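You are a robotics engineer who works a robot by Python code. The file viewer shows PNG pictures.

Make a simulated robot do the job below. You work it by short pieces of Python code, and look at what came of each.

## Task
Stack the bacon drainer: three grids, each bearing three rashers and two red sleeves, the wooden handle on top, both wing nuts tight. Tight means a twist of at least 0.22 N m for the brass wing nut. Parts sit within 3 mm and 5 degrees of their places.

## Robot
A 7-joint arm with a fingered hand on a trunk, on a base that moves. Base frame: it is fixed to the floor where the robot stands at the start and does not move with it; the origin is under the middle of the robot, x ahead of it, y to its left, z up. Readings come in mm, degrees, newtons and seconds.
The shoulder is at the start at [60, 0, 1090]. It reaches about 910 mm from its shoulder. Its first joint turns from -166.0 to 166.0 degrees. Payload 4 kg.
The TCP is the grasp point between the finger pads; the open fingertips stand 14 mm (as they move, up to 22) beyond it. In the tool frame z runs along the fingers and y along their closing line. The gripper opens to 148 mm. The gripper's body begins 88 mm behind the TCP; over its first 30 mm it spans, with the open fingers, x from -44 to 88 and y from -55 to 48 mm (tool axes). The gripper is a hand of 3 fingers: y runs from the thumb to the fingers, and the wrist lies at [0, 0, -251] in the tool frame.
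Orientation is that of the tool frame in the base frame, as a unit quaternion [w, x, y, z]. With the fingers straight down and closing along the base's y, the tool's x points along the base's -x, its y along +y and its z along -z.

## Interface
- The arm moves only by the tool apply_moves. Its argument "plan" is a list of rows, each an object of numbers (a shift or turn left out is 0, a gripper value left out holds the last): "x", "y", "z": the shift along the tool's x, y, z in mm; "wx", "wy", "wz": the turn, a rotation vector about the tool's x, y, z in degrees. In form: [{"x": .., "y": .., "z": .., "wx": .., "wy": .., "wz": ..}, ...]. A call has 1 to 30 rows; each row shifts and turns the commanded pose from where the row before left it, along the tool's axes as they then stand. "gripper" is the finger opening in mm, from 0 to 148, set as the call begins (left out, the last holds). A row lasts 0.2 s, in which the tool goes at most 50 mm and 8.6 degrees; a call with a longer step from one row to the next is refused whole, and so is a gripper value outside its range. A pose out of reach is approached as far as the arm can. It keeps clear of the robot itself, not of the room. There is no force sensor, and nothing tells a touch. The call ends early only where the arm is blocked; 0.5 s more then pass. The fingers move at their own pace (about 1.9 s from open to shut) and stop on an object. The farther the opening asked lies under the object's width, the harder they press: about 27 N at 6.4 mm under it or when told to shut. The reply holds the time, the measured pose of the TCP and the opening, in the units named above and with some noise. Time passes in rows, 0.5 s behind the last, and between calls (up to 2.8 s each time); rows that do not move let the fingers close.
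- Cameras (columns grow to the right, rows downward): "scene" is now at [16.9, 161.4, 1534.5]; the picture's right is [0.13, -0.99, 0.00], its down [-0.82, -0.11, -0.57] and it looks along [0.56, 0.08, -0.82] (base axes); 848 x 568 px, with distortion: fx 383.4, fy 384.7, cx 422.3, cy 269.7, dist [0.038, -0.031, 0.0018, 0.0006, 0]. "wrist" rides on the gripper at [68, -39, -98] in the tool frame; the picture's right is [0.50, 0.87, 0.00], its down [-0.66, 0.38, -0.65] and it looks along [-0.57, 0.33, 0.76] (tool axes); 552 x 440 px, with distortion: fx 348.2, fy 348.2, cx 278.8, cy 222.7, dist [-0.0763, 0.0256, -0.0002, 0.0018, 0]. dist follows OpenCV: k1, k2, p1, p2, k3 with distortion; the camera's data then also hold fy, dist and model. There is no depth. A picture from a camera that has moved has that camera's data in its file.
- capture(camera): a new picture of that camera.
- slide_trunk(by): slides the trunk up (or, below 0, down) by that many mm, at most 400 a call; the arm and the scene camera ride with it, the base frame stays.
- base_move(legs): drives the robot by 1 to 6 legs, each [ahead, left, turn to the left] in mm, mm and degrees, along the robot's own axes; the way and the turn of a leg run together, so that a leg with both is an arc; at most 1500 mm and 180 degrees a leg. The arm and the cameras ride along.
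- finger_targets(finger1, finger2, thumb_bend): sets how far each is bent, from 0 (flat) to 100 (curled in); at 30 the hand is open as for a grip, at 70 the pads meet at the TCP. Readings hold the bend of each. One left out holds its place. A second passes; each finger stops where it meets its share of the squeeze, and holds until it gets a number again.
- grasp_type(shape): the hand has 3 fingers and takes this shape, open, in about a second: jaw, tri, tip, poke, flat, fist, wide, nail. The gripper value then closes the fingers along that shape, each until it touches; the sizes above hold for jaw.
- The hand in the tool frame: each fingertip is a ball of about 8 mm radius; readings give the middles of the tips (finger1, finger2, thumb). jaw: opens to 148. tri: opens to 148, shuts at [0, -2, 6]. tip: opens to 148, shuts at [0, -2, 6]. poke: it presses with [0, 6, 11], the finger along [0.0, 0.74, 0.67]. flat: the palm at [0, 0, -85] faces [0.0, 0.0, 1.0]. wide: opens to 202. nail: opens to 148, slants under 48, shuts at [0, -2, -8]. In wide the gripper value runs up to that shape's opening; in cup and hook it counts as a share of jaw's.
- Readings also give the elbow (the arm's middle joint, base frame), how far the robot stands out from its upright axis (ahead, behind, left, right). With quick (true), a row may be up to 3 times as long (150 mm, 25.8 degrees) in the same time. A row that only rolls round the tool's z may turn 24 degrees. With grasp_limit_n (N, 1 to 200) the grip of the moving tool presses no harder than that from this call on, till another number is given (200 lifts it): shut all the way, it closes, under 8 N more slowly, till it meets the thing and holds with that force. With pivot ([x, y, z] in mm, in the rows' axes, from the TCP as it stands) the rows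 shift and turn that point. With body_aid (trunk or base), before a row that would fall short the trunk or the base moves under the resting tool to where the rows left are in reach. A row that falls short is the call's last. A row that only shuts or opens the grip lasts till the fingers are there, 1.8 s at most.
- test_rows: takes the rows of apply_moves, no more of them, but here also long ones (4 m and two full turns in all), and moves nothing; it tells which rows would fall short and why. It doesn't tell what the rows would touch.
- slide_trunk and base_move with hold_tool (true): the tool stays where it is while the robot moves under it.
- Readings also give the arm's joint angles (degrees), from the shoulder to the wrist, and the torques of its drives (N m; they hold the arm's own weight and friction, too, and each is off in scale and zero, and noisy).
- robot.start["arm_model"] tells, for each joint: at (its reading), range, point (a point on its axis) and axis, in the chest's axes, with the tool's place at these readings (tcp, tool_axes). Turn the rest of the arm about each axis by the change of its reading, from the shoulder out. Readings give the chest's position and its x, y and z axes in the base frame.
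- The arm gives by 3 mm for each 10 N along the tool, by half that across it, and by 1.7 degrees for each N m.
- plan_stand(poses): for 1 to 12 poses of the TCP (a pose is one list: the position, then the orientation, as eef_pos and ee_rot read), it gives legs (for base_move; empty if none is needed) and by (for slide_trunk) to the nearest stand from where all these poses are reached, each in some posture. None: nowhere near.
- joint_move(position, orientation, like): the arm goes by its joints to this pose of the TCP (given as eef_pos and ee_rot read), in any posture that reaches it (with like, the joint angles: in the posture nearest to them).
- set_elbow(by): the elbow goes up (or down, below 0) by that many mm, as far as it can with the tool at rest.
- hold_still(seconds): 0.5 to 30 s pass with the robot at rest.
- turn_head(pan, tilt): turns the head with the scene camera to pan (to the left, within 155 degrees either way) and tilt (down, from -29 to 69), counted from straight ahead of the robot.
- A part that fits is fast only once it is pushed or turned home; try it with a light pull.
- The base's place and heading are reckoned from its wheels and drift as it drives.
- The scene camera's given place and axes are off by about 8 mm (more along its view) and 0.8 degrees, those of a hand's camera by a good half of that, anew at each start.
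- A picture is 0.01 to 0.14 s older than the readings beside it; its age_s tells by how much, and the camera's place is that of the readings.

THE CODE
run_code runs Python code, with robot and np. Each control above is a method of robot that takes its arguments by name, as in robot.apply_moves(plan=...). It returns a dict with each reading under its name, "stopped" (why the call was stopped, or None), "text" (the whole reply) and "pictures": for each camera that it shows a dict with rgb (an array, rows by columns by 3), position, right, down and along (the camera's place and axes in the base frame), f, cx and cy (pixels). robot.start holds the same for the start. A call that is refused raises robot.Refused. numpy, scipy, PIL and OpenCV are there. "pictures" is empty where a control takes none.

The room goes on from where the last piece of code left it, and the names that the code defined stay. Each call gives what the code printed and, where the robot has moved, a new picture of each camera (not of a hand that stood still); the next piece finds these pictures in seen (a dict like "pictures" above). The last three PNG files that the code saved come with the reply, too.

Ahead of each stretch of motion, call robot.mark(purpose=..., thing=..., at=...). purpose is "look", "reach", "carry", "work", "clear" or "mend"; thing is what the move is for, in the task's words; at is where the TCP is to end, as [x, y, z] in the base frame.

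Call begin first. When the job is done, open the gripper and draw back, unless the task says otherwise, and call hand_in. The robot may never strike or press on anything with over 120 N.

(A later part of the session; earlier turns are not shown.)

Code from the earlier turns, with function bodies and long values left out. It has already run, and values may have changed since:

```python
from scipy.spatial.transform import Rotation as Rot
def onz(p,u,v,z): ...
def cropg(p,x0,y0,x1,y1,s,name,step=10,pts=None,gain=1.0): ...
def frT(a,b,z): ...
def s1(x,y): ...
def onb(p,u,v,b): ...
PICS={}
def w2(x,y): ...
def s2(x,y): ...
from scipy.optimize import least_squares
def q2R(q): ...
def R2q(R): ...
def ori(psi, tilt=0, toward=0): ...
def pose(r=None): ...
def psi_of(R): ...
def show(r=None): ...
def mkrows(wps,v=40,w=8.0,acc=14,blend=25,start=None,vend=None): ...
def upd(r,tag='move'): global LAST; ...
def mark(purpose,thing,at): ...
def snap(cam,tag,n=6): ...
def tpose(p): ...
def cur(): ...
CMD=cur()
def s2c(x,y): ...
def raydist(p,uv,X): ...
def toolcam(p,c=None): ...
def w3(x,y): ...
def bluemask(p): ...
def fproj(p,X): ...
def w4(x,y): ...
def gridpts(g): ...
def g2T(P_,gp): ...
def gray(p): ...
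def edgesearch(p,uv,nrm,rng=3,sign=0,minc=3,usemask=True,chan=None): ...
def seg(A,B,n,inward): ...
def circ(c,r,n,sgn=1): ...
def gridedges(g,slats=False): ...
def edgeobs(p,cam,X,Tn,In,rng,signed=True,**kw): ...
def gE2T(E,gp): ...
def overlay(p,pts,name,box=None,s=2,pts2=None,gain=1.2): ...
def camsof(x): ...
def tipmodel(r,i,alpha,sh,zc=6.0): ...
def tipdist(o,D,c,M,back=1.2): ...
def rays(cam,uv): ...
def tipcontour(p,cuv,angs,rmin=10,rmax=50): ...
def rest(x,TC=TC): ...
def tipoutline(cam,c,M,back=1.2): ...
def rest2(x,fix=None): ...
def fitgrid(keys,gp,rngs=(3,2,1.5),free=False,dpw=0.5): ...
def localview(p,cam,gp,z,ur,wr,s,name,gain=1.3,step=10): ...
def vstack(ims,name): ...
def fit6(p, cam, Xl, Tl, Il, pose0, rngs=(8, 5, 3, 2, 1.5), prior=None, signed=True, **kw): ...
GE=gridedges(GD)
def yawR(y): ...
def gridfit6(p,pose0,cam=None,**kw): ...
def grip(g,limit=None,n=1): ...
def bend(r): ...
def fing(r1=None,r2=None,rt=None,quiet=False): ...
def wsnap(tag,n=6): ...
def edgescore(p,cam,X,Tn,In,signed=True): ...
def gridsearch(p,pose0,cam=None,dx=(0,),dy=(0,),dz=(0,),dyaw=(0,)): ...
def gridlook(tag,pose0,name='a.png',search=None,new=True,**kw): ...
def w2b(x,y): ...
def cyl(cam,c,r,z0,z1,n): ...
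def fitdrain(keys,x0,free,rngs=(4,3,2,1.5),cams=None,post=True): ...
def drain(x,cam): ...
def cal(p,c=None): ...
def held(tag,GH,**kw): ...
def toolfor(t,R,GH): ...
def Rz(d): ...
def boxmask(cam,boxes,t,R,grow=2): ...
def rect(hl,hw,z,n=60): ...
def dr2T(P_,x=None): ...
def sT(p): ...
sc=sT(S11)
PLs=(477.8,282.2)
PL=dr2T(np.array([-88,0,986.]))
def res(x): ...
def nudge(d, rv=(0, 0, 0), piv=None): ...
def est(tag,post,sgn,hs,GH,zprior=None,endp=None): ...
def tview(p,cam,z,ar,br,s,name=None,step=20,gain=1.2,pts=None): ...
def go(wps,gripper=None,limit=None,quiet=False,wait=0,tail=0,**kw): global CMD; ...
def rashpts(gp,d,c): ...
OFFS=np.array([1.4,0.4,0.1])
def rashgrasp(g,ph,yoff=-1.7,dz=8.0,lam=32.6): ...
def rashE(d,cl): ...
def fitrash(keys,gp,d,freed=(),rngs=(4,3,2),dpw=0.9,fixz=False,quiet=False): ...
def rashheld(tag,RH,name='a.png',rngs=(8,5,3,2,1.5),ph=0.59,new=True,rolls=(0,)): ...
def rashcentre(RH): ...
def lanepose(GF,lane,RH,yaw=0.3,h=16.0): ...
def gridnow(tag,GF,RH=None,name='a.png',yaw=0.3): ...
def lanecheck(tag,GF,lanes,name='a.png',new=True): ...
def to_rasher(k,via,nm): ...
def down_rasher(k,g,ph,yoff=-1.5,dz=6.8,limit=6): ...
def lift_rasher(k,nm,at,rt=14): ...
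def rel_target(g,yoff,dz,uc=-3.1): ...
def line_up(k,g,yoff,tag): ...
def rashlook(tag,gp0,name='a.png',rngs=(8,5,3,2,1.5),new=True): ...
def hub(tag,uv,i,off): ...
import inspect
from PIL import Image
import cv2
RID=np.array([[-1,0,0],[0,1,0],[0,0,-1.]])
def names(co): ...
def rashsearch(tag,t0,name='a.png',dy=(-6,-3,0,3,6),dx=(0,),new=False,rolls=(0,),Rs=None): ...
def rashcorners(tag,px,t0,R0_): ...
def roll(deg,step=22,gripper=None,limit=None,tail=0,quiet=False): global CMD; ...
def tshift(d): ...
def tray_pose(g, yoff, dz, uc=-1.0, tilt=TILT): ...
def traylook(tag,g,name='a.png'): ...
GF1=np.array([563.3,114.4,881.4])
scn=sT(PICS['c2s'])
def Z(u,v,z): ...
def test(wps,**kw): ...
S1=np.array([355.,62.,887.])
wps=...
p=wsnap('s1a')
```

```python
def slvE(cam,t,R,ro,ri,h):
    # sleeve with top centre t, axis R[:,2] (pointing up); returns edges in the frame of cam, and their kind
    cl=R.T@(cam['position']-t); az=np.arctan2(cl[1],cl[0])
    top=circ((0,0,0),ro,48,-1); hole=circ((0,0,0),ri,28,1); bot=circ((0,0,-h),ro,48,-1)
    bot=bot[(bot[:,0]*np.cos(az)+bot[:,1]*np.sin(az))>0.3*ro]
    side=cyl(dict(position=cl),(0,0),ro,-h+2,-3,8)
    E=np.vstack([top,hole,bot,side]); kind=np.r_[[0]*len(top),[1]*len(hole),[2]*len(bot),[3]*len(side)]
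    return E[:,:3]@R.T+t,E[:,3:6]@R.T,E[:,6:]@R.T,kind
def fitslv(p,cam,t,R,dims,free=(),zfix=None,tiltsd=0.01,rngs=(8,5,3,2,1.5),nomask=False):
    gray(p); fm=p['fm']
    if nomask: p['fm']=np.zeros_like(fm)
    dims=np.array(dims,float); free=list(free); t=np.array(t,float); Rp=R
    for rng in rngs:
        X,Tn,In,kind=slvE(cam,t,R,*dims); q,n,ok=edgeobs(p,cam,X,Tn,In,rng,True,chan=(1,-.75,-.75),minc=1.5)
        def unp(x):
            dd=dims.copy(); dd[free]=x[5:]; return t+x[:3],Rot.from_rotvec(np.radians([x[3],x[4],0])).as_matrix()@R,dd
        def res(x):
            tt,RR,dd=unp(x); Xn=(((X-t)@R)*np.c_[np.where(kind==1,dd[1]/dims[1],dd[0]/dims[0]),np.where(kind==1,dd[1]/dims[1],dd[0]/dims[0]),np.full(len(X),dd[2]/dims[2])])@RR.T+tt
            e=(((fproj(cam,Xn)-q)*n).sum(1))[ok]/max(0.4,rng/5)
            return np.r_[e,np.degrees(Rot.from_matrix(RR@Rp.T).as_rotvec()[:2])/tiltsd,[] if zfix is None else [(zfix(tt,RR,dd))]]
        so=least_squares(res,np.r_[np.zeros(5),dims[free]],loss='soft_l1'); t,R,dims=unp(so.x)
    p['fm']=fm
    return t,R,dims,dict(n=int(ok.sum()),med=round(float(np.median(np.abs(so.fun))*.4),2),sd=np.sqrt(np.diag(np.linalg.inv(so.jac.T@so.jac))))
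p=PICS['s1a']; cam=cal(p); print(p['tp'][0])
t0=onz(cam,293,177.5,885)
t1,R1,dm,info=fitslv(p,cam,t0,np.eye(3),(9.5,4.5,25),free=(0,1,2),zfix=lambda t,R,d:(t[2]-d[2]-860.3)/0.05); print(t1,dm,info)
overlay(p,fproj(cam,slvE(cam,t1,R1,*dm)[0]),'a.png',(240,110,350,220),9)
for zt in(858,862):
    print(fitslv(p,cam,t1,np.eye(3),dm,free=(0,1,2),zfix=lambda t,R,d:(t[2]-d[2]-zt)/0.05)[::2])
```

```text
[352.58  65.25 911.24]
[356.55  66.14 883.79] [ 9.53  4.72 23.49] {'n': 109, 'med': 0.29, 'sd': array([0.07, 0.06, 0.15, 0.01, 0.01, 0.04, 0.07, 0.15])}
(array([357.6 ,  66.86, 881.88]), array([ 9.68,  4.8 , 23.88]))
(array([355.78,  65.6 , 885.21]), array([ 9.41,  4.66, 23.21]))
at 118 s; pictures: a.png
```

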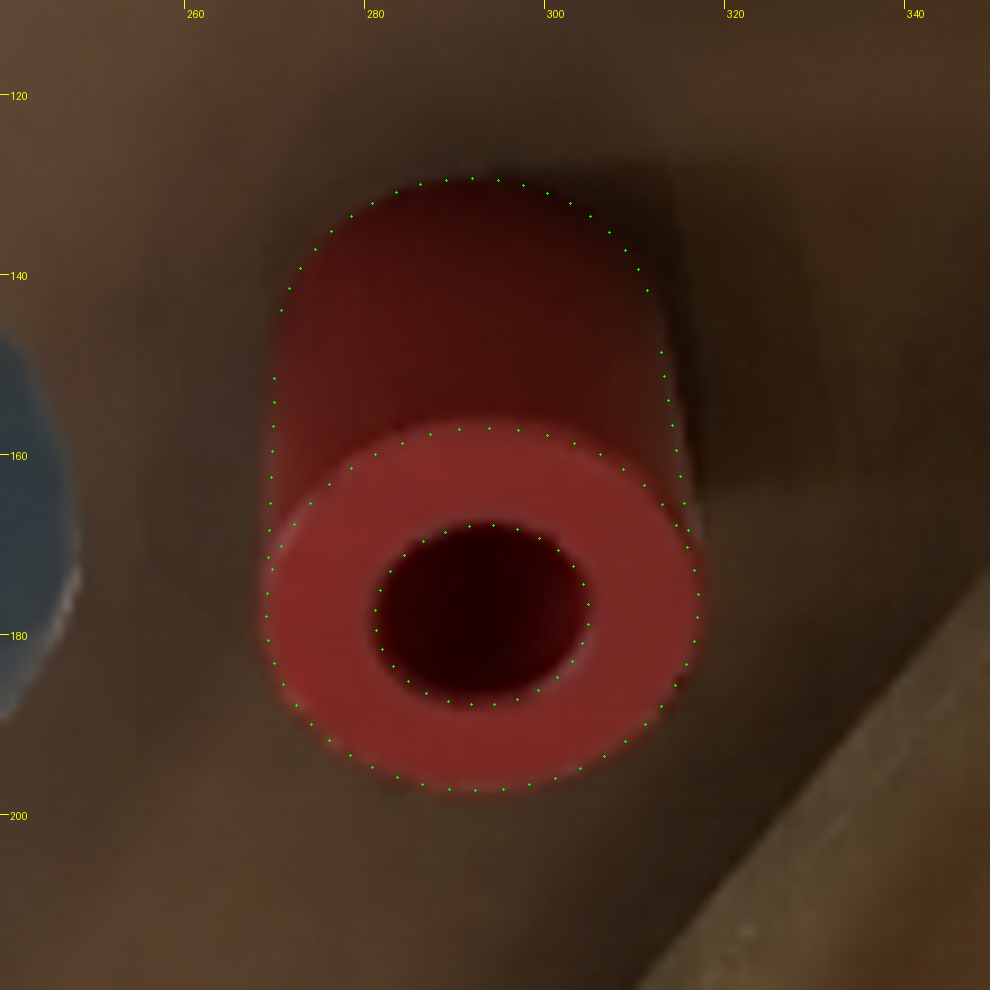

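```python
SD=np.array([9.65,4.78,23.85])
def slvlook(tag,t0,name='a.png',new=True,zt=None,tiltsd=0.01,rngs=(10,6,4,2,1.5)):
    # fit in the tool frame; t0: guess of the top centre in the tool frame
    p=wsnap(tag) if new else PICS[tag]; cam=toolcam(p); Rup=p['tp'][1].T@np.eye(3) if tiltsd<0.1 else RID
    if tiltsd<0.1: Rup=CMD[1].T
    t,R,dm,info=fitslv(p,cam,t0,Rup,SD,zfix=(None if zt is None else (lambda t,R,d:(t[2]-zt[0])/zt[1])),tiltsd=tiltsd,rngs=rngs,nomask=True)
    print('sleeve top in tool',t,'bottom',t-SD[2]*R[:,2],info)
    uv=fproj(cam,slvE(cam,t,R,*SD)[0]); c=uv.mean(0).astype(int)
    if name: overlay(p,uv,name,(c[0]-80,c[1]-80,c[0]+80,c[1]+80),5)
    return t,R
go([(*nudge((4.3,0.6,-8)),10),(*nudge((4.3,0.6,-26.5)),9)],blend=12,tail=1)
SH=slvlook('s1b',(0,0,1.))
```

```text
t 119.7 T [359.3   64.15 886.8 ] psi 89.99 zax [-0.0012, 0.0016, -1.0] gap 41.4 stop None
   q [-14.1, 11.6, -5.3, 142.4, 2.6, 26.0, 6.2] tq [0.88, -8.76, 0.43, -4.39, 0.08, -0.01, -0.07] elbow [ 379.14 -109.03 1415.  ] tips [[25.0, 13.9, 6.0], [-24.9, 15.0, 6.0], [0.6, -28.9, 6.3]]
   rows 5 camTCP [358.87  63.16 885.55] err [ 0.97  0.96 -2.85] rot err [0.03 0.06 0.04]
sleeve top in tool [0.8  2.29 4.02] bottom [ 0.8   2.29 27.87] {'n': 107, 'med': 0.29, 'sd': array([0.11, 0.08, 0.19, 0.01, 0.01])}
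at 120 s; pictures: scene, wrist, a.png
```

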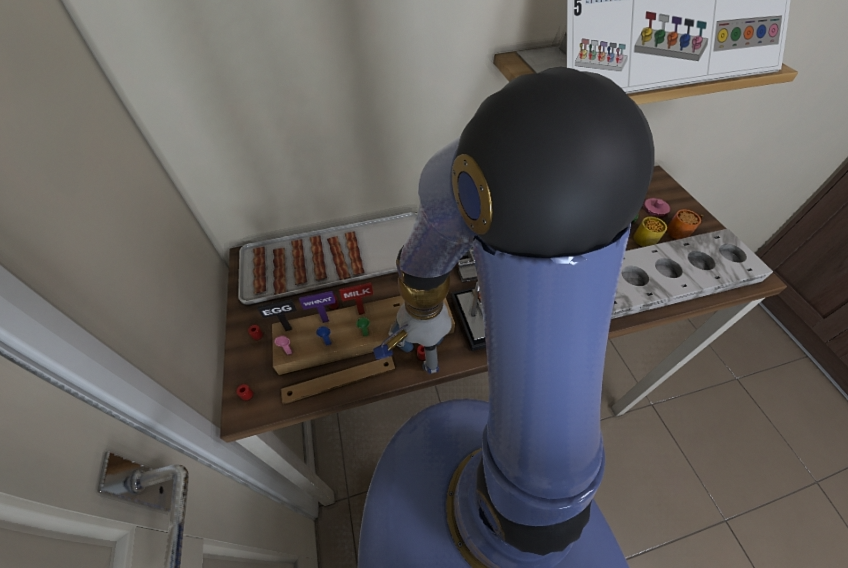

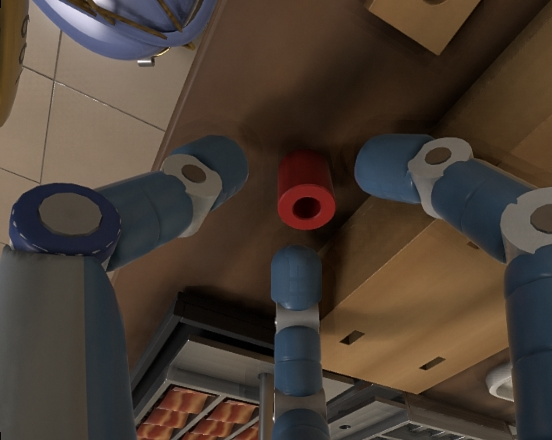

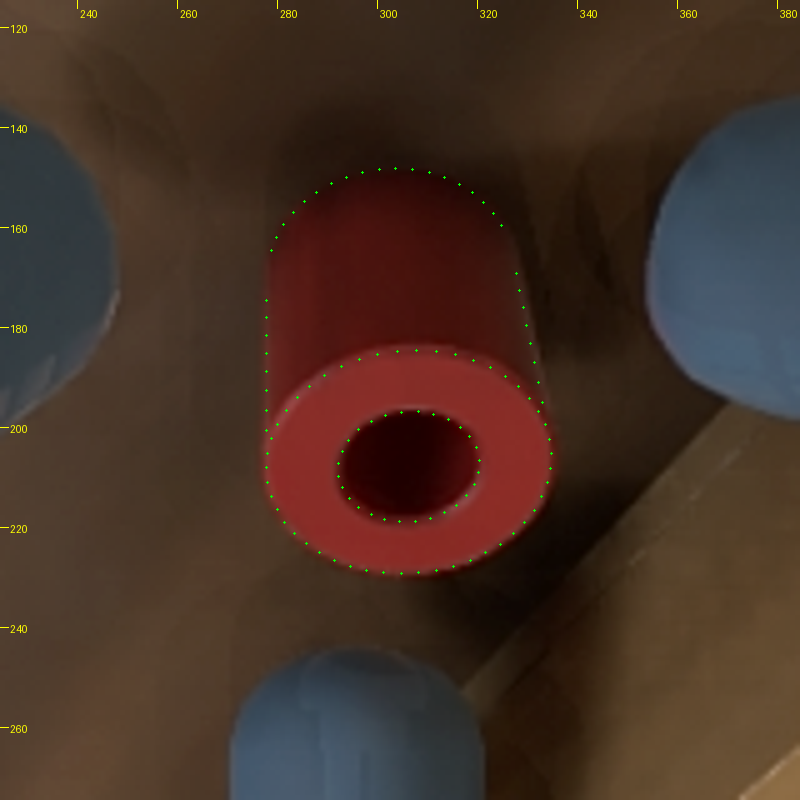

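```python
go([(*nudge((-0.6,1.9,-3.6)),4)],blend=5,quiet=True)
grip(13,12)
SH=slvlook('s1c',(0,0,0.5),tiltsd=3)
print(SH[1][:,2])
```

```text
t 121.6 T [358.05  63.05 884.  ] psi 89.99 zax [-0.0012, 0.0016, -1.0] gap 18.6 stop None
   q [-14.2, 12.2, -5.2, 142.4, 2.7, 25.4, 6.3] tq [0.34, -9.4, 0.39, -4.06, 0.02, -0.02, -0.04] elbow [ 378.21 -111.16 1412.2 ] tips [[12.0, 7.9, 4.9], [-13.8, 6.3, 4.8], [-0.2, -14.9, 5.2]]
   camTCP [358.68  63.1  882.73] err [ 1.38 -1.   -2.07] rot err [ 0.09  0.03 -0.09]
sleeve top in tool [-1.31 -0.03 -0.65] bottom [-1.59  0.9  23.18] {'n': 78, 'med': 0.23, 'sd': array([0.14, 0.1 , 0.19, 0.26, 0.24])}
[ 0.01 -0.04 -1.  ]
at 122 s; pictures: scene, wrist, a.png
```

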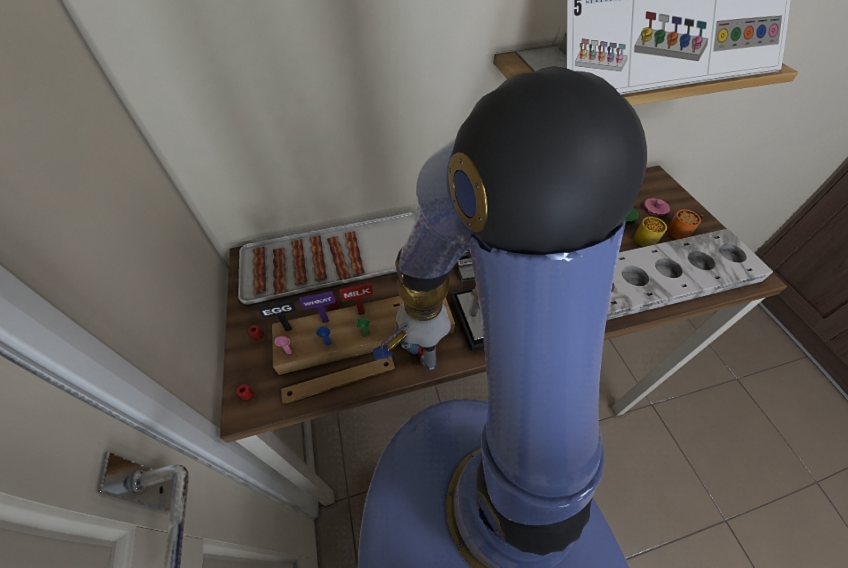

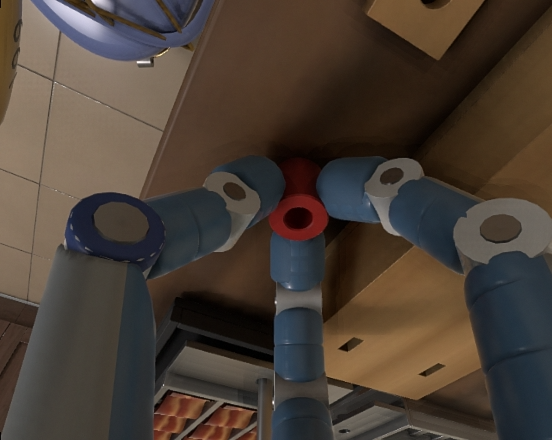

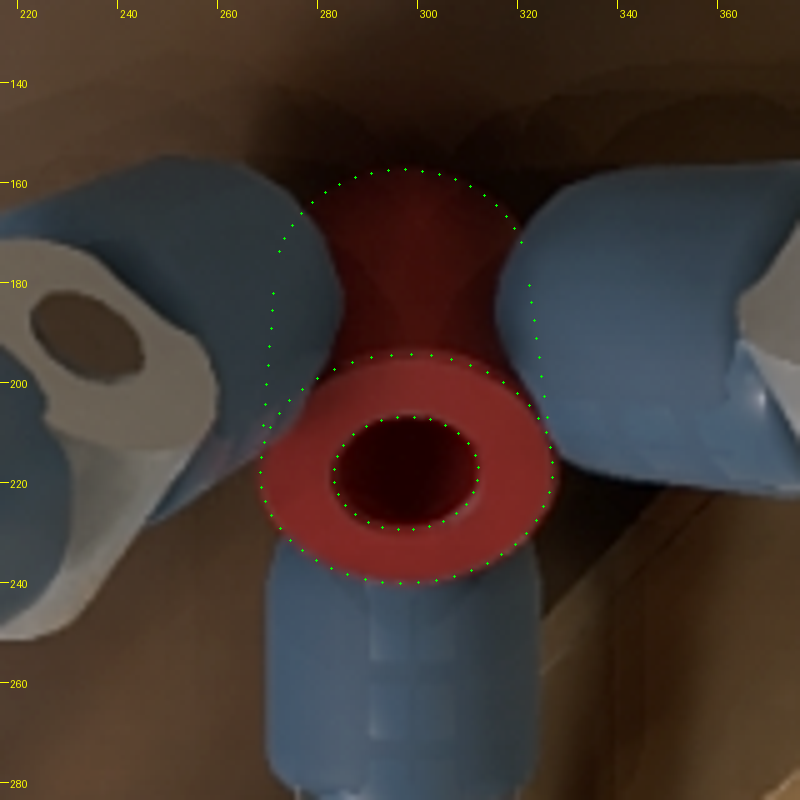

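```python
def slvbot(SH): return SH[0]-SD[2]*SH[1][:,2]
tR=ori(90); tg=PL+[0,0,24]-tR@slvbot(SH)-OFFS
mark('carry','red sleeve',(PL[0],PL[1],907))
wps=[(CMD[0]+[0,0,45],tR,20),(np.array([420,88,1025.]),tR,36),(tg,tR,25)]
go(wps,tail=1)
SH=slvlook('s1d',SH[0],tiltsd=3,name=None)
cropg(PICS['s1d'],220,20,380,260,5,'a.png',gain=1.3)
```

```text
t 124.0 T [ 467.94  113.62 1031.8 ] psi 89.99 zax [-0.0028, 0.0004, -1.0] gap 18.5 stop None
   q [-4.3, 0.4, -15.8, 122.3, 0.3, 57.4, -12.1] tq [-0.02, -8.56, 0.89, -6.39, -0.04, -0.07, -0.01] elbow [ 410.72 -171.56 1427.3 ] tips [[11.6, 6.8, 5.0], [-12.9, 6.7, 4.3], [-0.2, -14.9, 5.2]]
   rows 11 camTCP [ 469.69  113.   1030.17] err [ 1.42  0.6  -2.92] rot err [ 0.09  0.16 -0.06]
sleeve top in tool [-0.96 -0.2  -0.98] bottom [-1.06  0.68 22.85] {'n': 80, 'med': 0.27, 'sd': array([0.15, 0.11, 0.2 , 0.3 , 0.24])}
at 124 s; pictures: scene, wrist, a.png
```

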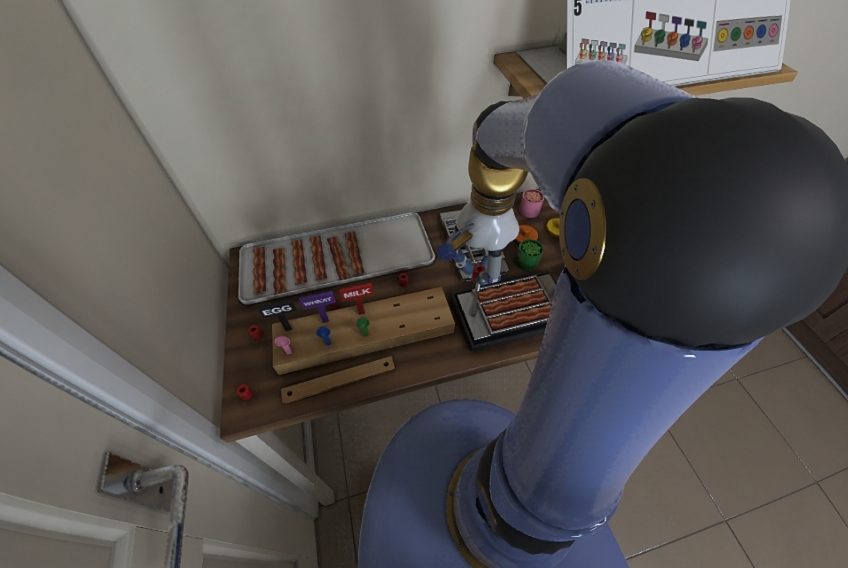

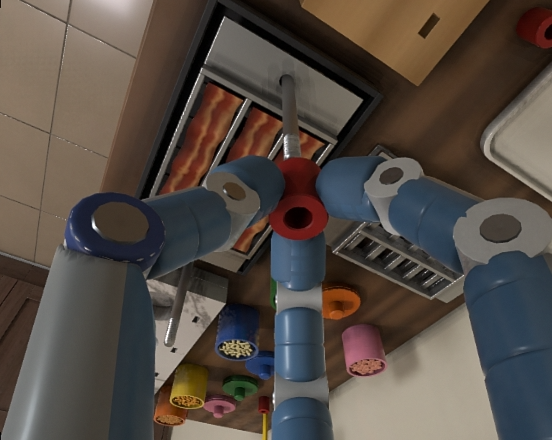

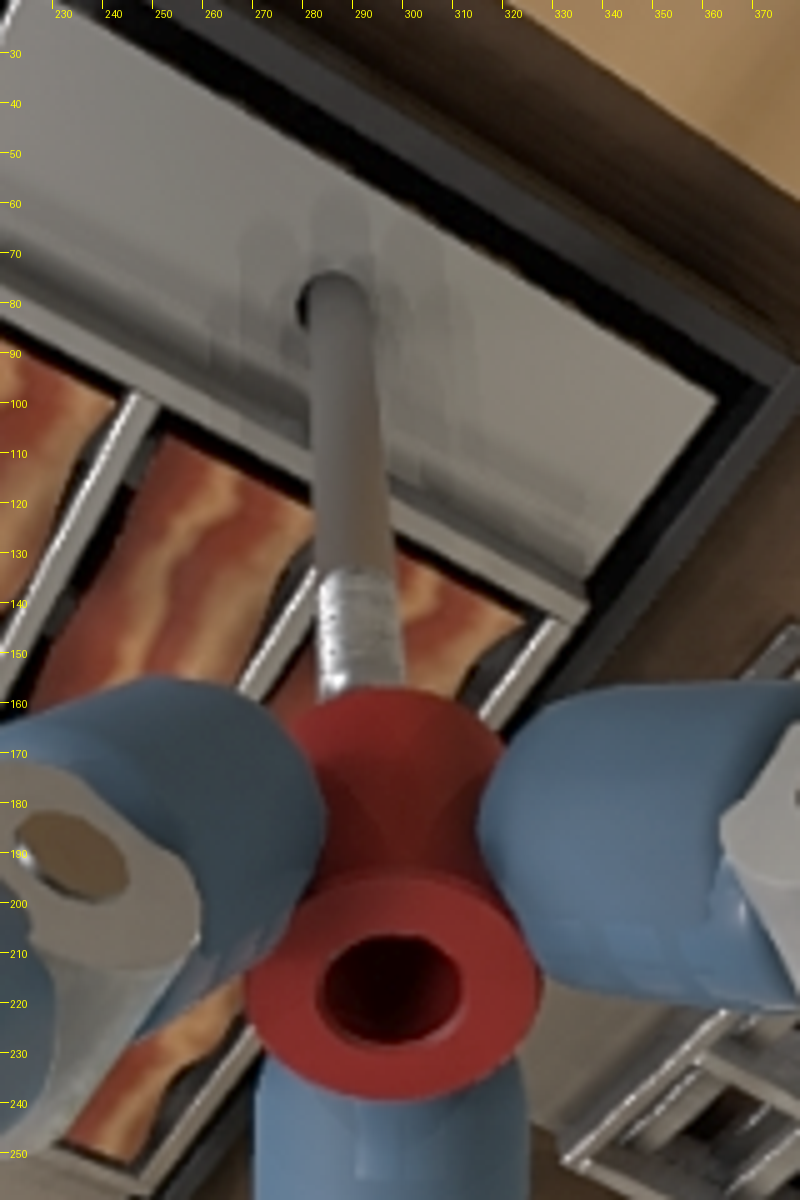

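```python
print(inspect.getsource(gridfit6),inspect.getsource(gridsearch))
p=PICS['s1d']; p['tp_meas']=p.get('tp_meas',p['tp']); p['tp']=(p['tp_meas'][0],p['tp_meas'][1]); cam=cal(p); gray(p)
tg_,Rg_=gridsearch(p,(np.array([561,114.8,881.3]),Rz(0.3)),dx=(-3,-1.5,0,1.5,3),dy=np.arange(-3,3.1,1),dz=(-1.5,0,1.5))
tg_,Rg_,info=gridfit6(p,(tg_,Rg_),rngs=(4,3,2,1.5),prior=np.array([3,3,2,.3,.3,1])); print(tg_,np.degrees(Rot.from_matrix(Rg_).as_rotvec()),info)
hl=tg_+Rg_@[-88,0,0]; hr=tg_+Rg_@[88,0,0]; print(hl,hr,'sleeve bottom',p['tp'][0]+p['tp'][1]@slvbot(SH))
E=np.vstack([cyl(cam,hl,4,884,984,30),cyl(cam,hr,4,884,984,30),circ((hl[0],hl[1],968),4,24),circ((hl[0],hl[1],985),4,24),circ((hr[0],hr[1],986),3,24),circ((hr[0],hr[1],968),4,24)])
overlay(p,np.vstack([fproj(cam,GE[:,:3]@Rg_.T+tg_),fproj(cam,E[:,:3])]),'a.png',(140,0,400,360),4)
overlay(p,fproj(cam,E[:,:3]),'b.png',(255,60,325,180),10)
```

```text
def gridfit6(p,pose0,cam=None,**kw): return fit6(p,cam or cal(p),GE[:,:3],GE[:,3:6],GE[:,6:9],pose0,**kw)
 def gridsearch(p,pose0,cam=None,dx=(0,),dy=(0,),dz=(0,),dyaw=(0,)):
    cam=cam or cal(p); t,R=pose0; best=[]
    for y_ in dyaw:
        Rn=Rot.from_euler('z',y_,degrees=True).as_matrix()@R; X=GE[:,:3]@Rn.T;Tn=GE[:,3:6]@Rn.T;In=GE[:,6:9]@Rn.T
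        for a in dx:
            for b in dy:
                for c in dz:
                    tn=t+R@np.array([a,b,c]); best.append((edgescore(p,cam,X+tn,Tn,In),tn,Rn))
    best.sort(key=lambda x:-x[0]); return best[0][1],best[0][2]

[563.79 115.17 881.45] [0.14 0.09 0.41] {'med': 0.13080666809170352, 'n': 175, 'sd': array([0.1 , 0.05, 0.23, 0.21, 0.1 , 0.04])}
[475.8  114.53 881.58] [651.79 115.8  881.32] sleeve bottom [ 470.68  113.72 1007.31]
at 124 s; pictures: a.png, b.png
```

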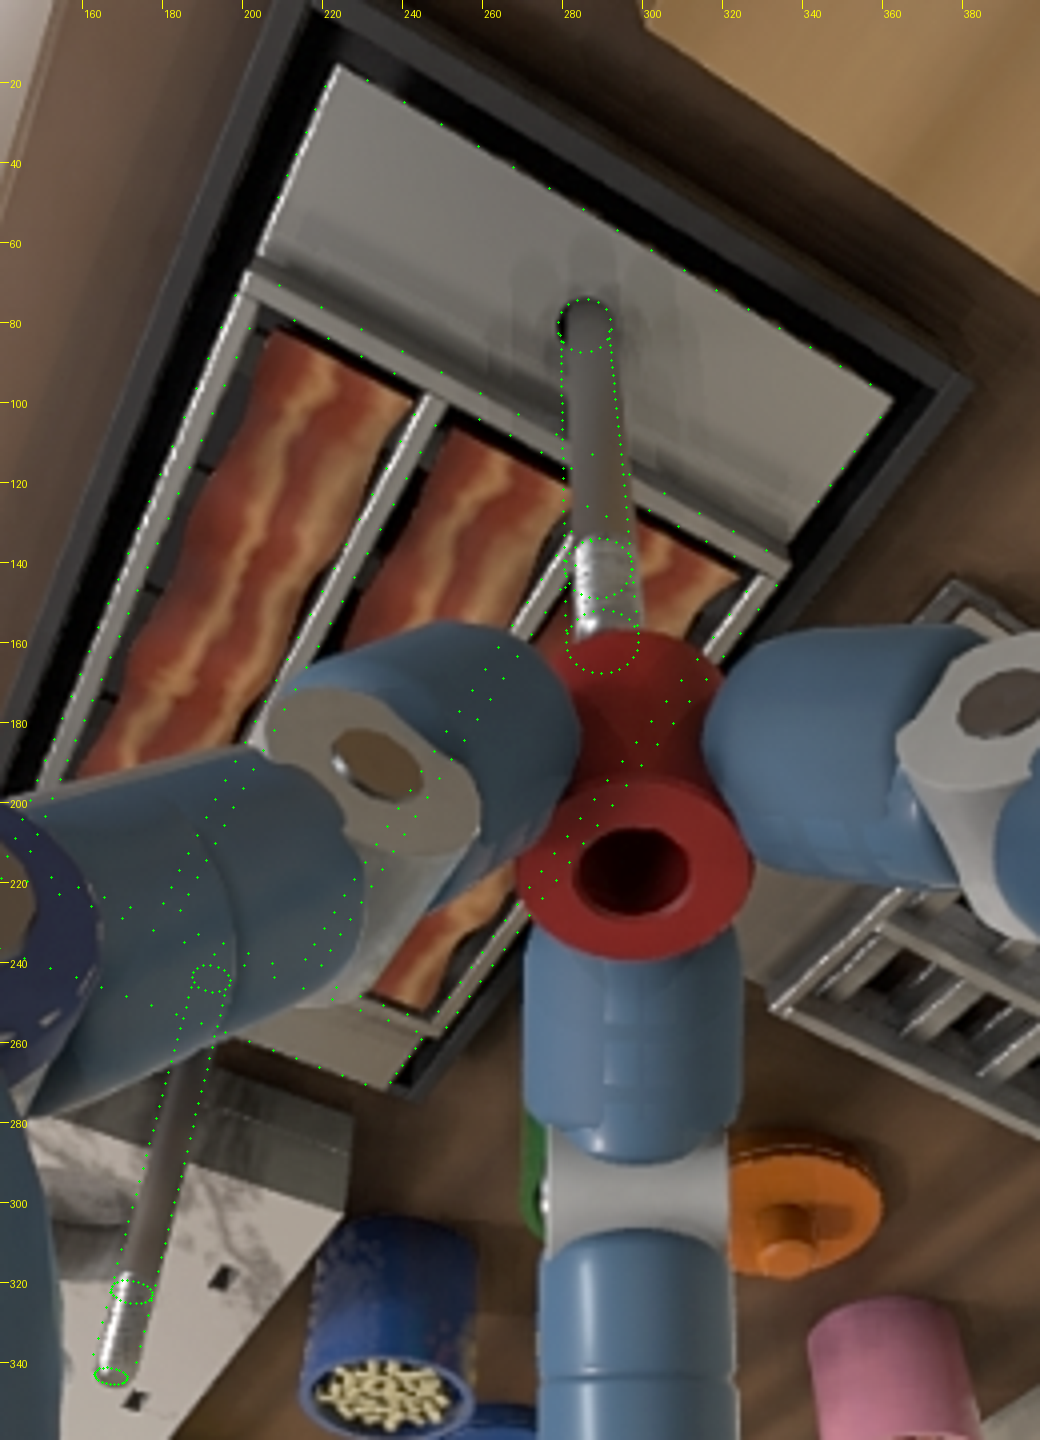

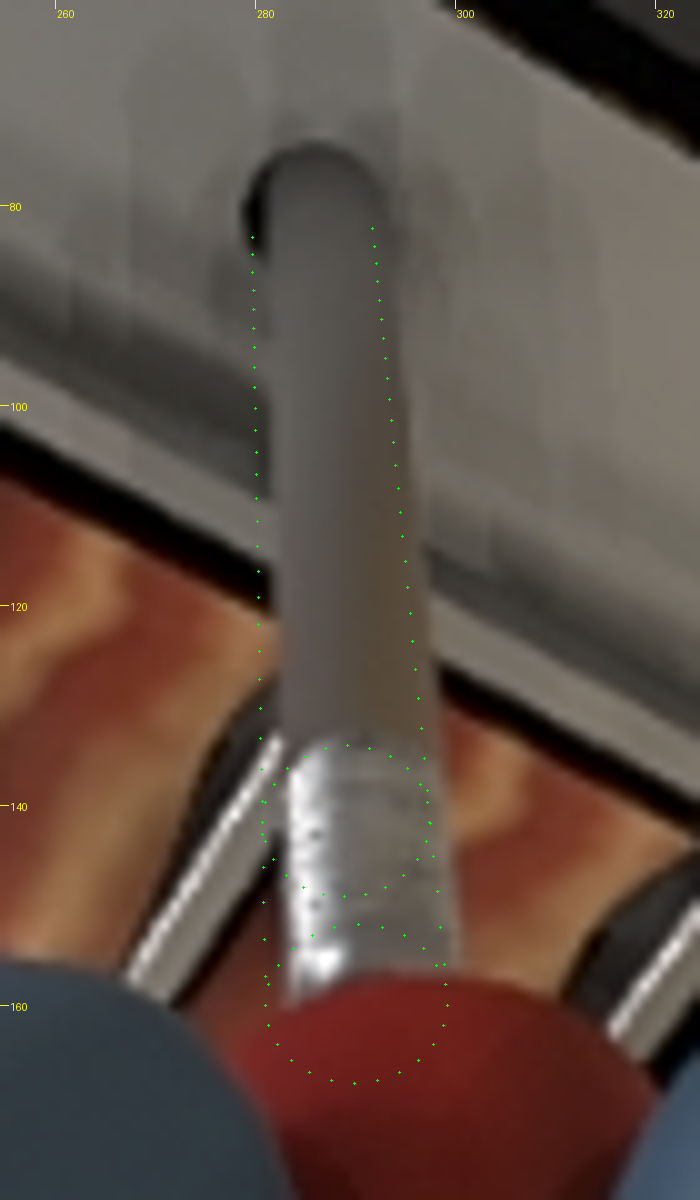

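```python
def postlook(tag,G,side,SH,new=True,name='a.png',off=(-0.6,0.6),zr=None,yaw=0.35):
    # G: guess of the top grid's centre; returns post top minus sleeve bottom (table axes)
    p=wsnap(tag) if new else PICS[tag]; cam=cal(p); gray(p)
    t,R=gridsearch(p,(np.array(G,float),Rz(yaw)),dx=(-3,-1.5,0,1.5,3),dy=np.arange(-3,3.1,1),dz=(-1.5,0,1.5))
    t,R,info=gridfit6(p,(t,R),rngs=(4,3,2,1.5),prior=np.array([3,3,2,.15,.15,1]))
    h=t+R@[88*side,0,0]; c=h[:2]+off; dz=t[2]-G[2]; sb=p['tp'][0]+p['tp'][1]@slvbot(SH)
    d=c-cam['position'][:2]; d/=np.linalg.norm(d); pz=np.array([-d[1],d[0]])
    z1=min(984+dz,sb[2]-26)
    for rng in(4,2,1.5):
        E=cyl(cam,c,4,h[2]+15,z1,30); q,n,ok=edgeobs(p,cam,E[:,:3],E[:,3:6],E[:,6:],rng,False,minc=2,usemask=False)
        f=lambda x:(((fproj(cam,cyl(cam,c+x[0]*pz,4+x[1],h[2]+15,z1,30)[:,:3])-q)*n).sum(1))[ok]/0.4
        so=least_squares(lambda x:np.r_[f(x),x[1]/0.1],[0,0],loss='cauchy'); c=c+so.x[0]*pz
    out=np.r_[c,986+dz]-sb
    print('grid',t,'n',info['n'],'post-hole',c-h[:2],'n',ok.sum(),'| post top - sleeve bottom',out)
    if name:
        E=np.vstack([cyl(cam,c,4,h[2]+3,984+dz,30),circ((*c,968+dz),4,24),circ((*c,985+dz),4,24),circ(h,4.7,24)]); uv=fproj(cam,E[:,:3]); m=uv.mean(0).astype(int)
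        overlay(p,uv,name,(m[0]-50,max(0,m[1]-70),m[0]+50,m[1]+80),7)
    return out
postlook('s1d',(563.5,114.8,881.3),-1,SH,new=False,name=None)
go([(*nudge((4.3,1.3,-6)),8),(*nudge((4.3,1.3,-17)),6)],blend=10,tail=1)
o=postlook('s1e',(563.5,114.8,881.3),-1,SH)
```

```text
grid [563.8  115.16 881.47] n 176 post-hole [-0.72  0.77] n 52 | post top - sleeve bottom [  4.41   1.58 -21.14]
t 125.0 T [ 471.53  112.69 1016.7 ] psi 89.99 zax [-0.0012, 0.0016, -1.0] gap 18.5 stop None
   q [-3.7, 2.0, -16.2, 123.6, 0.8, 54.5, -13.3] tq [0.1, -9.07, 0.65, -6.36, -0.08, -0.06, 0.01] elbow [ 410.15 -165.57 1425.1 ] tips [[11.6, 6.8, 5.0], [-12.9, 6.7, 4.3], [-0.2, -14.9, 5.2]]
   rows 5 camTCP [ 472.46  112.47 1014.91] err [-0.1  -1.23 -1.17] rot err [-0.01 -0.02 -0.13]
grid [562.4  113.51 881.83] n 167 post-hole [-0.77  0.84] n 49 | post top - sleeve bottom [ 0.11  0.68 -5.53]
at 125 s; pictures: scene, wrist, a.png
```

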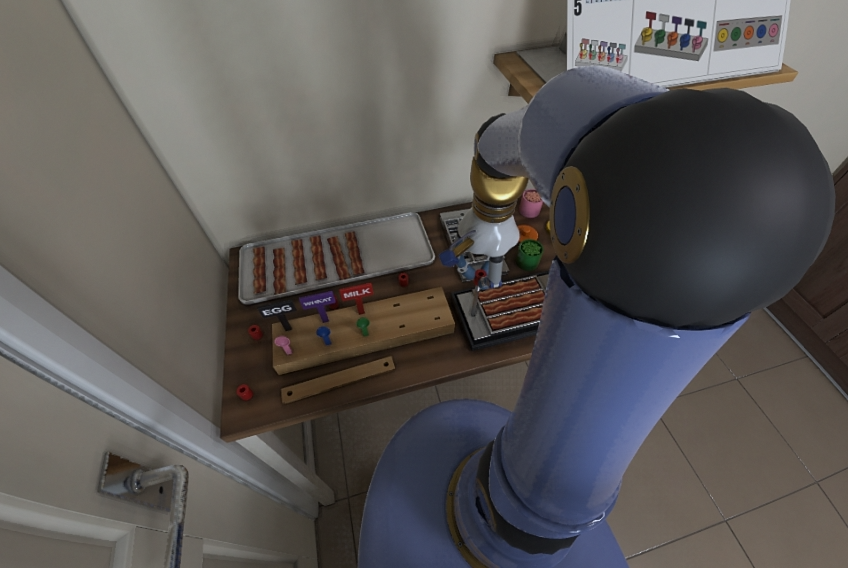

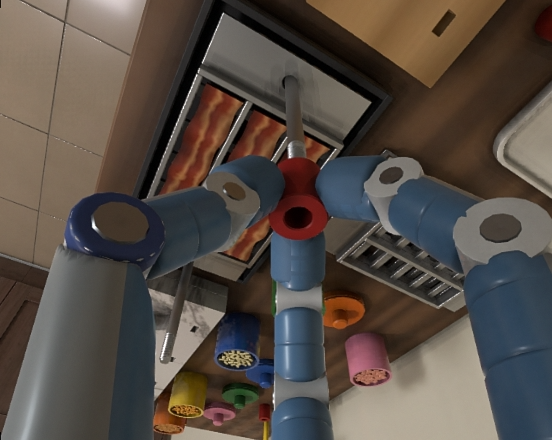

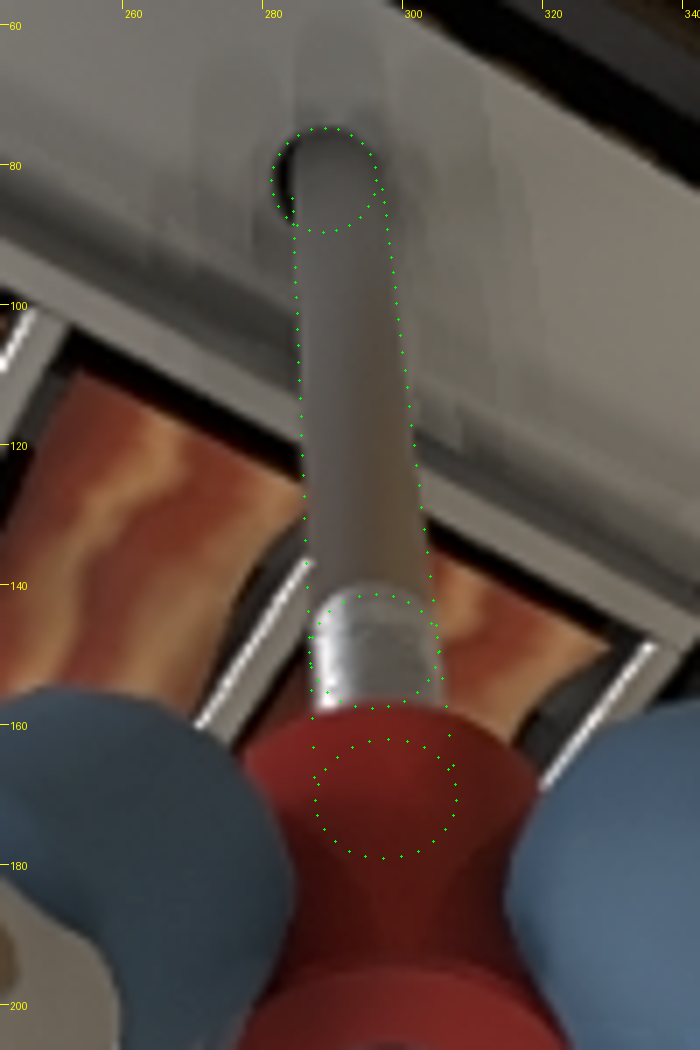

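```python
go([(*nudge((0,0.4,-4)),3),(*nudge((0,0.4,-16)),4)],blend=6,tail=1)
SH2=slvlook('s1f',SH[0],tiltsd=3)
```

```text
t 126.4 T [471.82 113.34 999.4 ] psi 89.99 zax [-0.0012, 0.0016, -1.0] gap 17.7 stop None
   q [-3.6, 3.7, -16.2, 125.0, 1.4, 51.4, -13.8] tq [0.71, -9.09, 0.2, -6.12, 0.04, -0.06, -0.05] elbow [ 407.06 -152.4  1424.5 ] tips [[11.6, 6.8, 5.0], [-12.7, 7.5, 5.1], [0.2, -16.0, 5.1]]
   rows 6 camTCP [473.96 112.9  999.38] err [ 1.39 -1.2  -0.7 ] rot err [ 0.04  0.03 -0.06]
sleeve top in tool [-1.16 -0.29 -0.44] bottom [-1.19  0.28 23.4 ] {'n': 81, 'med': 0.24, 'sd': array([0.16, 0.12, 0.21, 0.31, 0.25])}
at 126 s; pictures: scene, wrist, a.png
```

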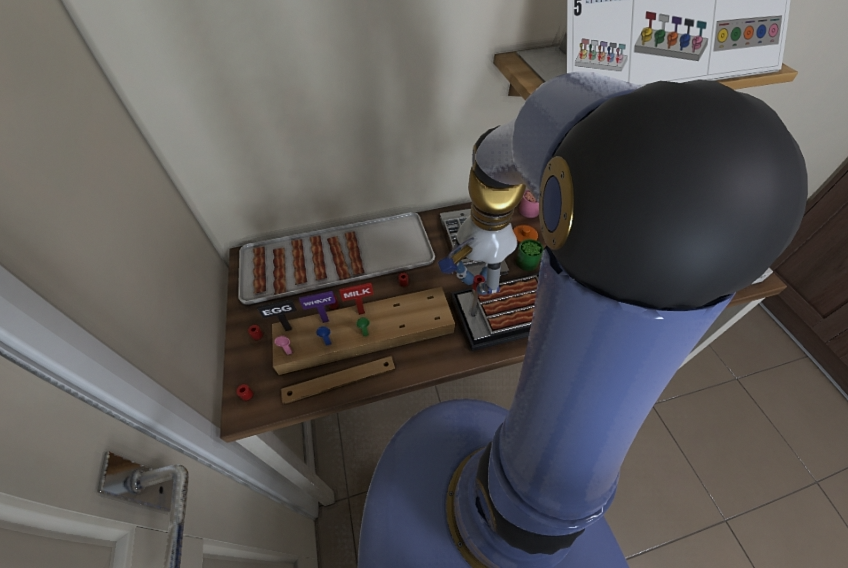

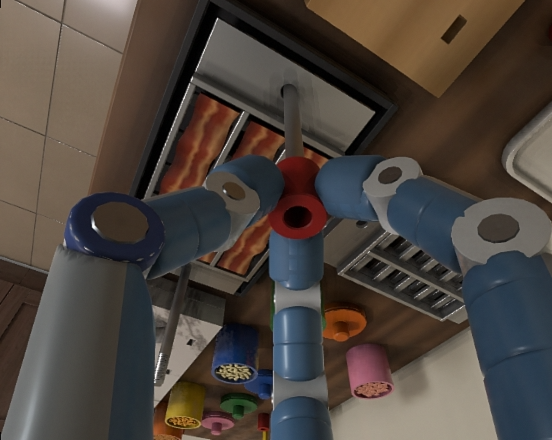

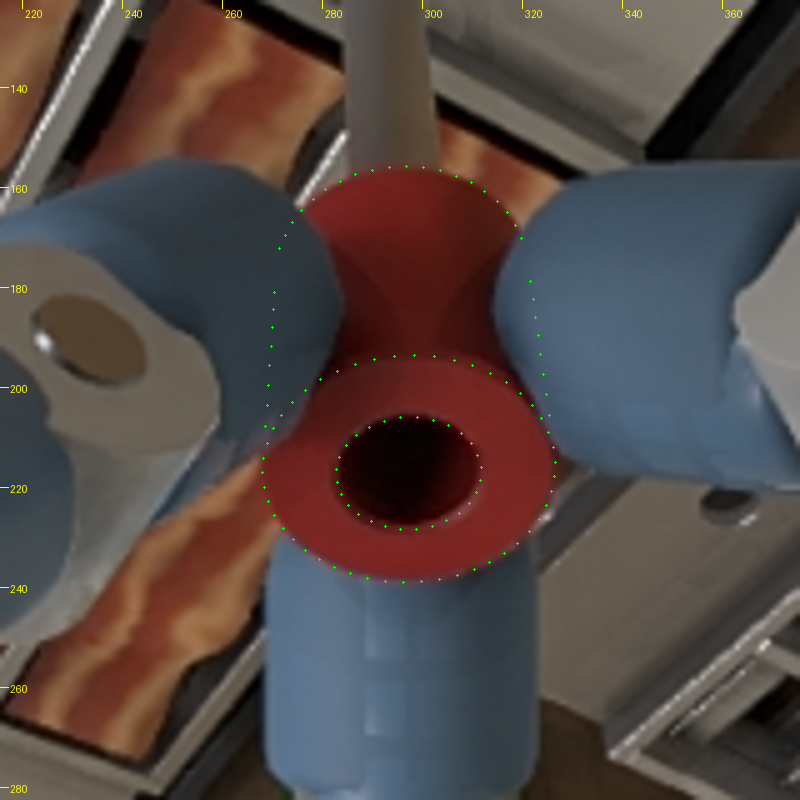

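```python
go([(*nudge((0,-0.2,-80)),14),(*nudge((0,-0.2,-92)),7)],blend=15,tail=1)
SH2=slvlook('s1g',SH[0],tiltsd=3,name=None)
t,yw=gridnow('s1g',GF1,None); print('sleeve bottom above flange',CMD[0][2]+OFFS[2]-slvbot(SH2)[2]-t[2],'post rel',t[:2]+[-88.7,0.3]-(CMD[0]+OFFS+CMD[1]@slvbot(SH2))[:2])
```

```text
t 128.8 T [472.69 116.   907.4 ] psi 89.99 zax [-0.0012, 0.0016, -1.0] gap 18.3 stop None
   q [-1.3, 15.4, -14.6, 131.1, 6.9, 34.2, -19.0] tq [0.52, -10.59, -0.03, -4.86, 0.03, -0.03, -0.04] elbow [ 411.08  -86.87 1404.  ] tips [[11.6, 6.8, 5.0], [-12.7, 7.5, 5.1], [0.2, -16.0, 5.1]]
   rows 10 camTCP [473.65 114.2  905.91] err [ 1.08  0.31 -2.17] rot err [ 0.12 -0.02  0.06]
sleeve top in tool [-0.65 -0.54 -0.9 ] bottom [-1.51 -0.35 22.94] {'n': 68, 'med': 0.31, 'sd': array([0.17, 0.13, 0.25, 0.42, 0.43])}
grid (command frame) [564.38 114.78 883.55] yaw 0.46 {'med': 0.10305150822719689, 'n': 161, 'sd': array([0.09, 0.05, 0.1 , 0.1 , 0.04, 0.04])}
sleeve bottom above flange 1.695499513594882 post rel [0.19 1.14]
at 129 s; pictures: scene, wrist, a.png
```

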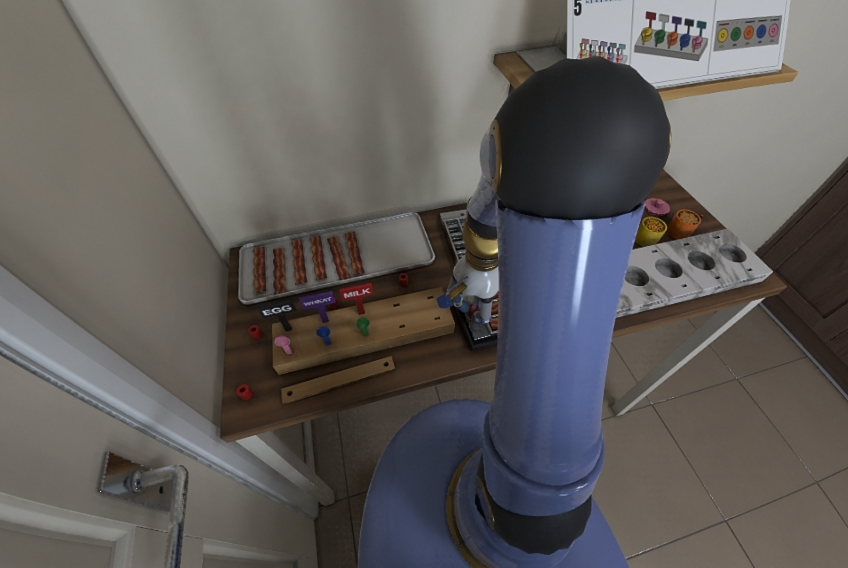

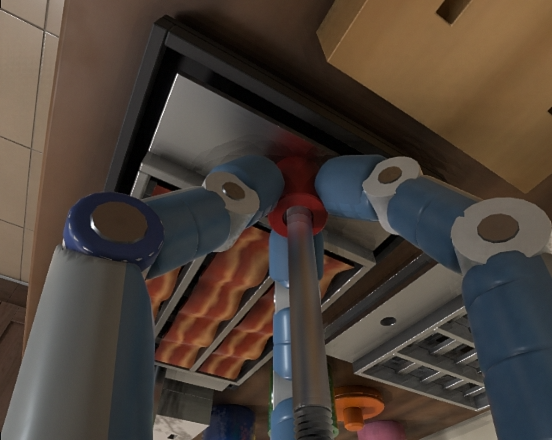

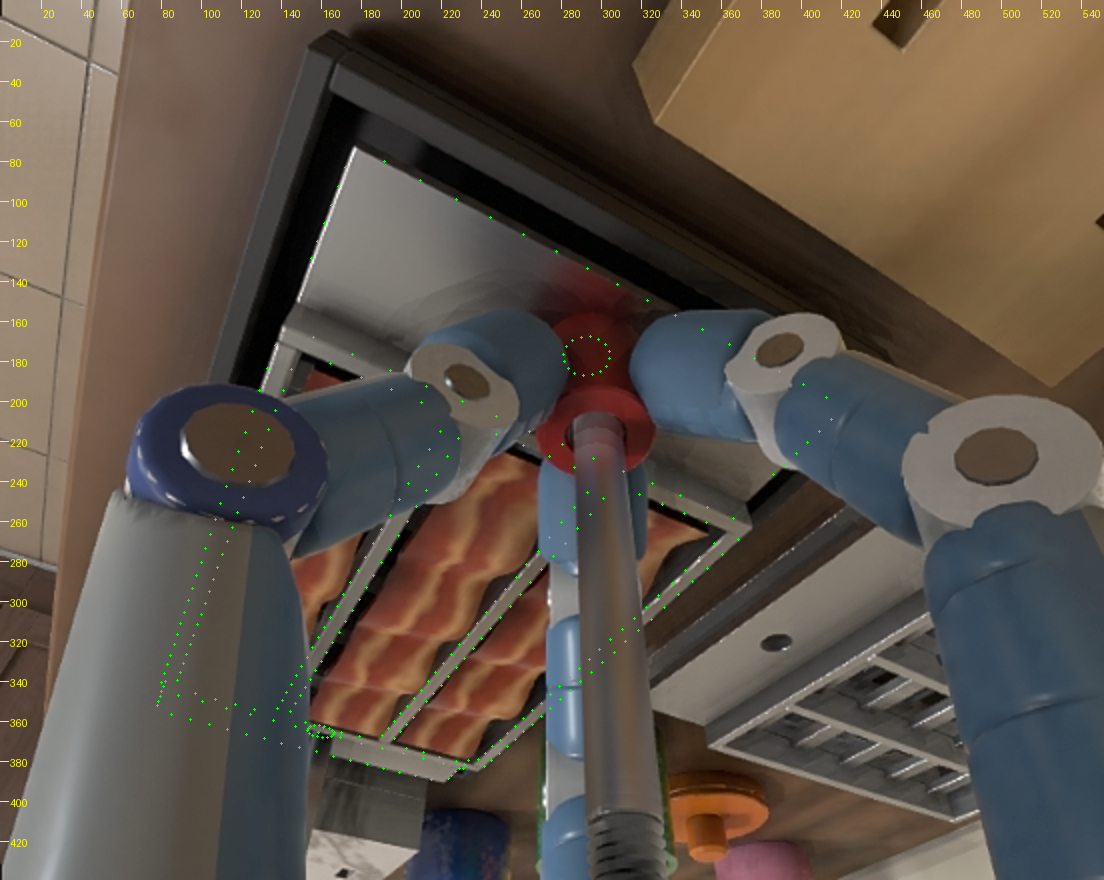

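```python
S3=np.array([362.,238.,883.5])
mark('clear','red sleeve',(430,140,942))
go([(CMD[0]+[0,0,30],CMD[1],14),(CMD[0]+[-45,26,36],CMD[1],25)],gripper=42,wait=1,quiet=True,blend=15)
p=wsnap('s1h')
mark('reach','red sleeve',S3)
go([(np.array([378,215,935.]),ori(100),35),(S3+[0,0,26]-OFFS,ori(102),20)],tail=1)
p=wsnap('s3a'); Image.fromarray(np.hstack([PICS['s1h']['rgb'],p['rgb']])).resize((1656,660),Image.LANCZOS).save('b.png')
def redtop(p,near=(297,190),rad=90):
    a=p['rgb'].astype(np.float32); m=((a[...,0]>2.2*a[...,1])&(a[...,0]>2.2*a[...,2])&(a[...,0]>30)).astype(np.uint8)
    m=cv2.morphologyEx(m,cv2.MORPH_CLOSE,np.ones((15,15),np.uint8)); n,lab,st,ce=cv2.connectedComponentsWithStats(m)
    c=[(np.hypot(*(ce[i]-near)),i) for i in range(1,n) if st[i,4]>300]; i=min(c)[1]; return ce[i],st[i]
def slvfind(tag,z0,name='a.png'):
    p=PICS[tag]; ce,st=redtop(p); t0=onz(toolcam(p),*ce,z0+12)-[0,0,12]
    return slvlook(tag,t0,name=name,new=False)
SH=slvfind('s3a',26)
```

```text
t 133.4 T [360.56 237.62 908.7 ] psi 101.70 zax [0.0024, -0.0079, -1.0] gap 42.0 stop None
   q [-16.5, 30.4, -13.9, 105.4, 9.4, 45.8, 9.1] tq [0.82, -16.31, -0.36, -5.51, 0.12, -0.05, -0.06] elbow [ 353.21  -15.14 1362.5 ] tips [[25.5, 13.1, 6.1], [-25.6, 13.9, 5.8], [0.1, -29.7, 5.9]]
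   rows 8 camTCP [363.01 236.55 907.98] err [ 2.41 -1.05 -1.42] rot err [-0.42 -0.35  0.28]
sleeve top in tool [ 1.57  3.36 25.9 ] bottom [ 1.57  3.36 49.75] {'n': 107, 'med': 0.31, 'sd': array([0.12, 0.09, 0.25, 0.01, 0.01])}
at 133 s; pictures: scene, wrist, b.png, a.png
```

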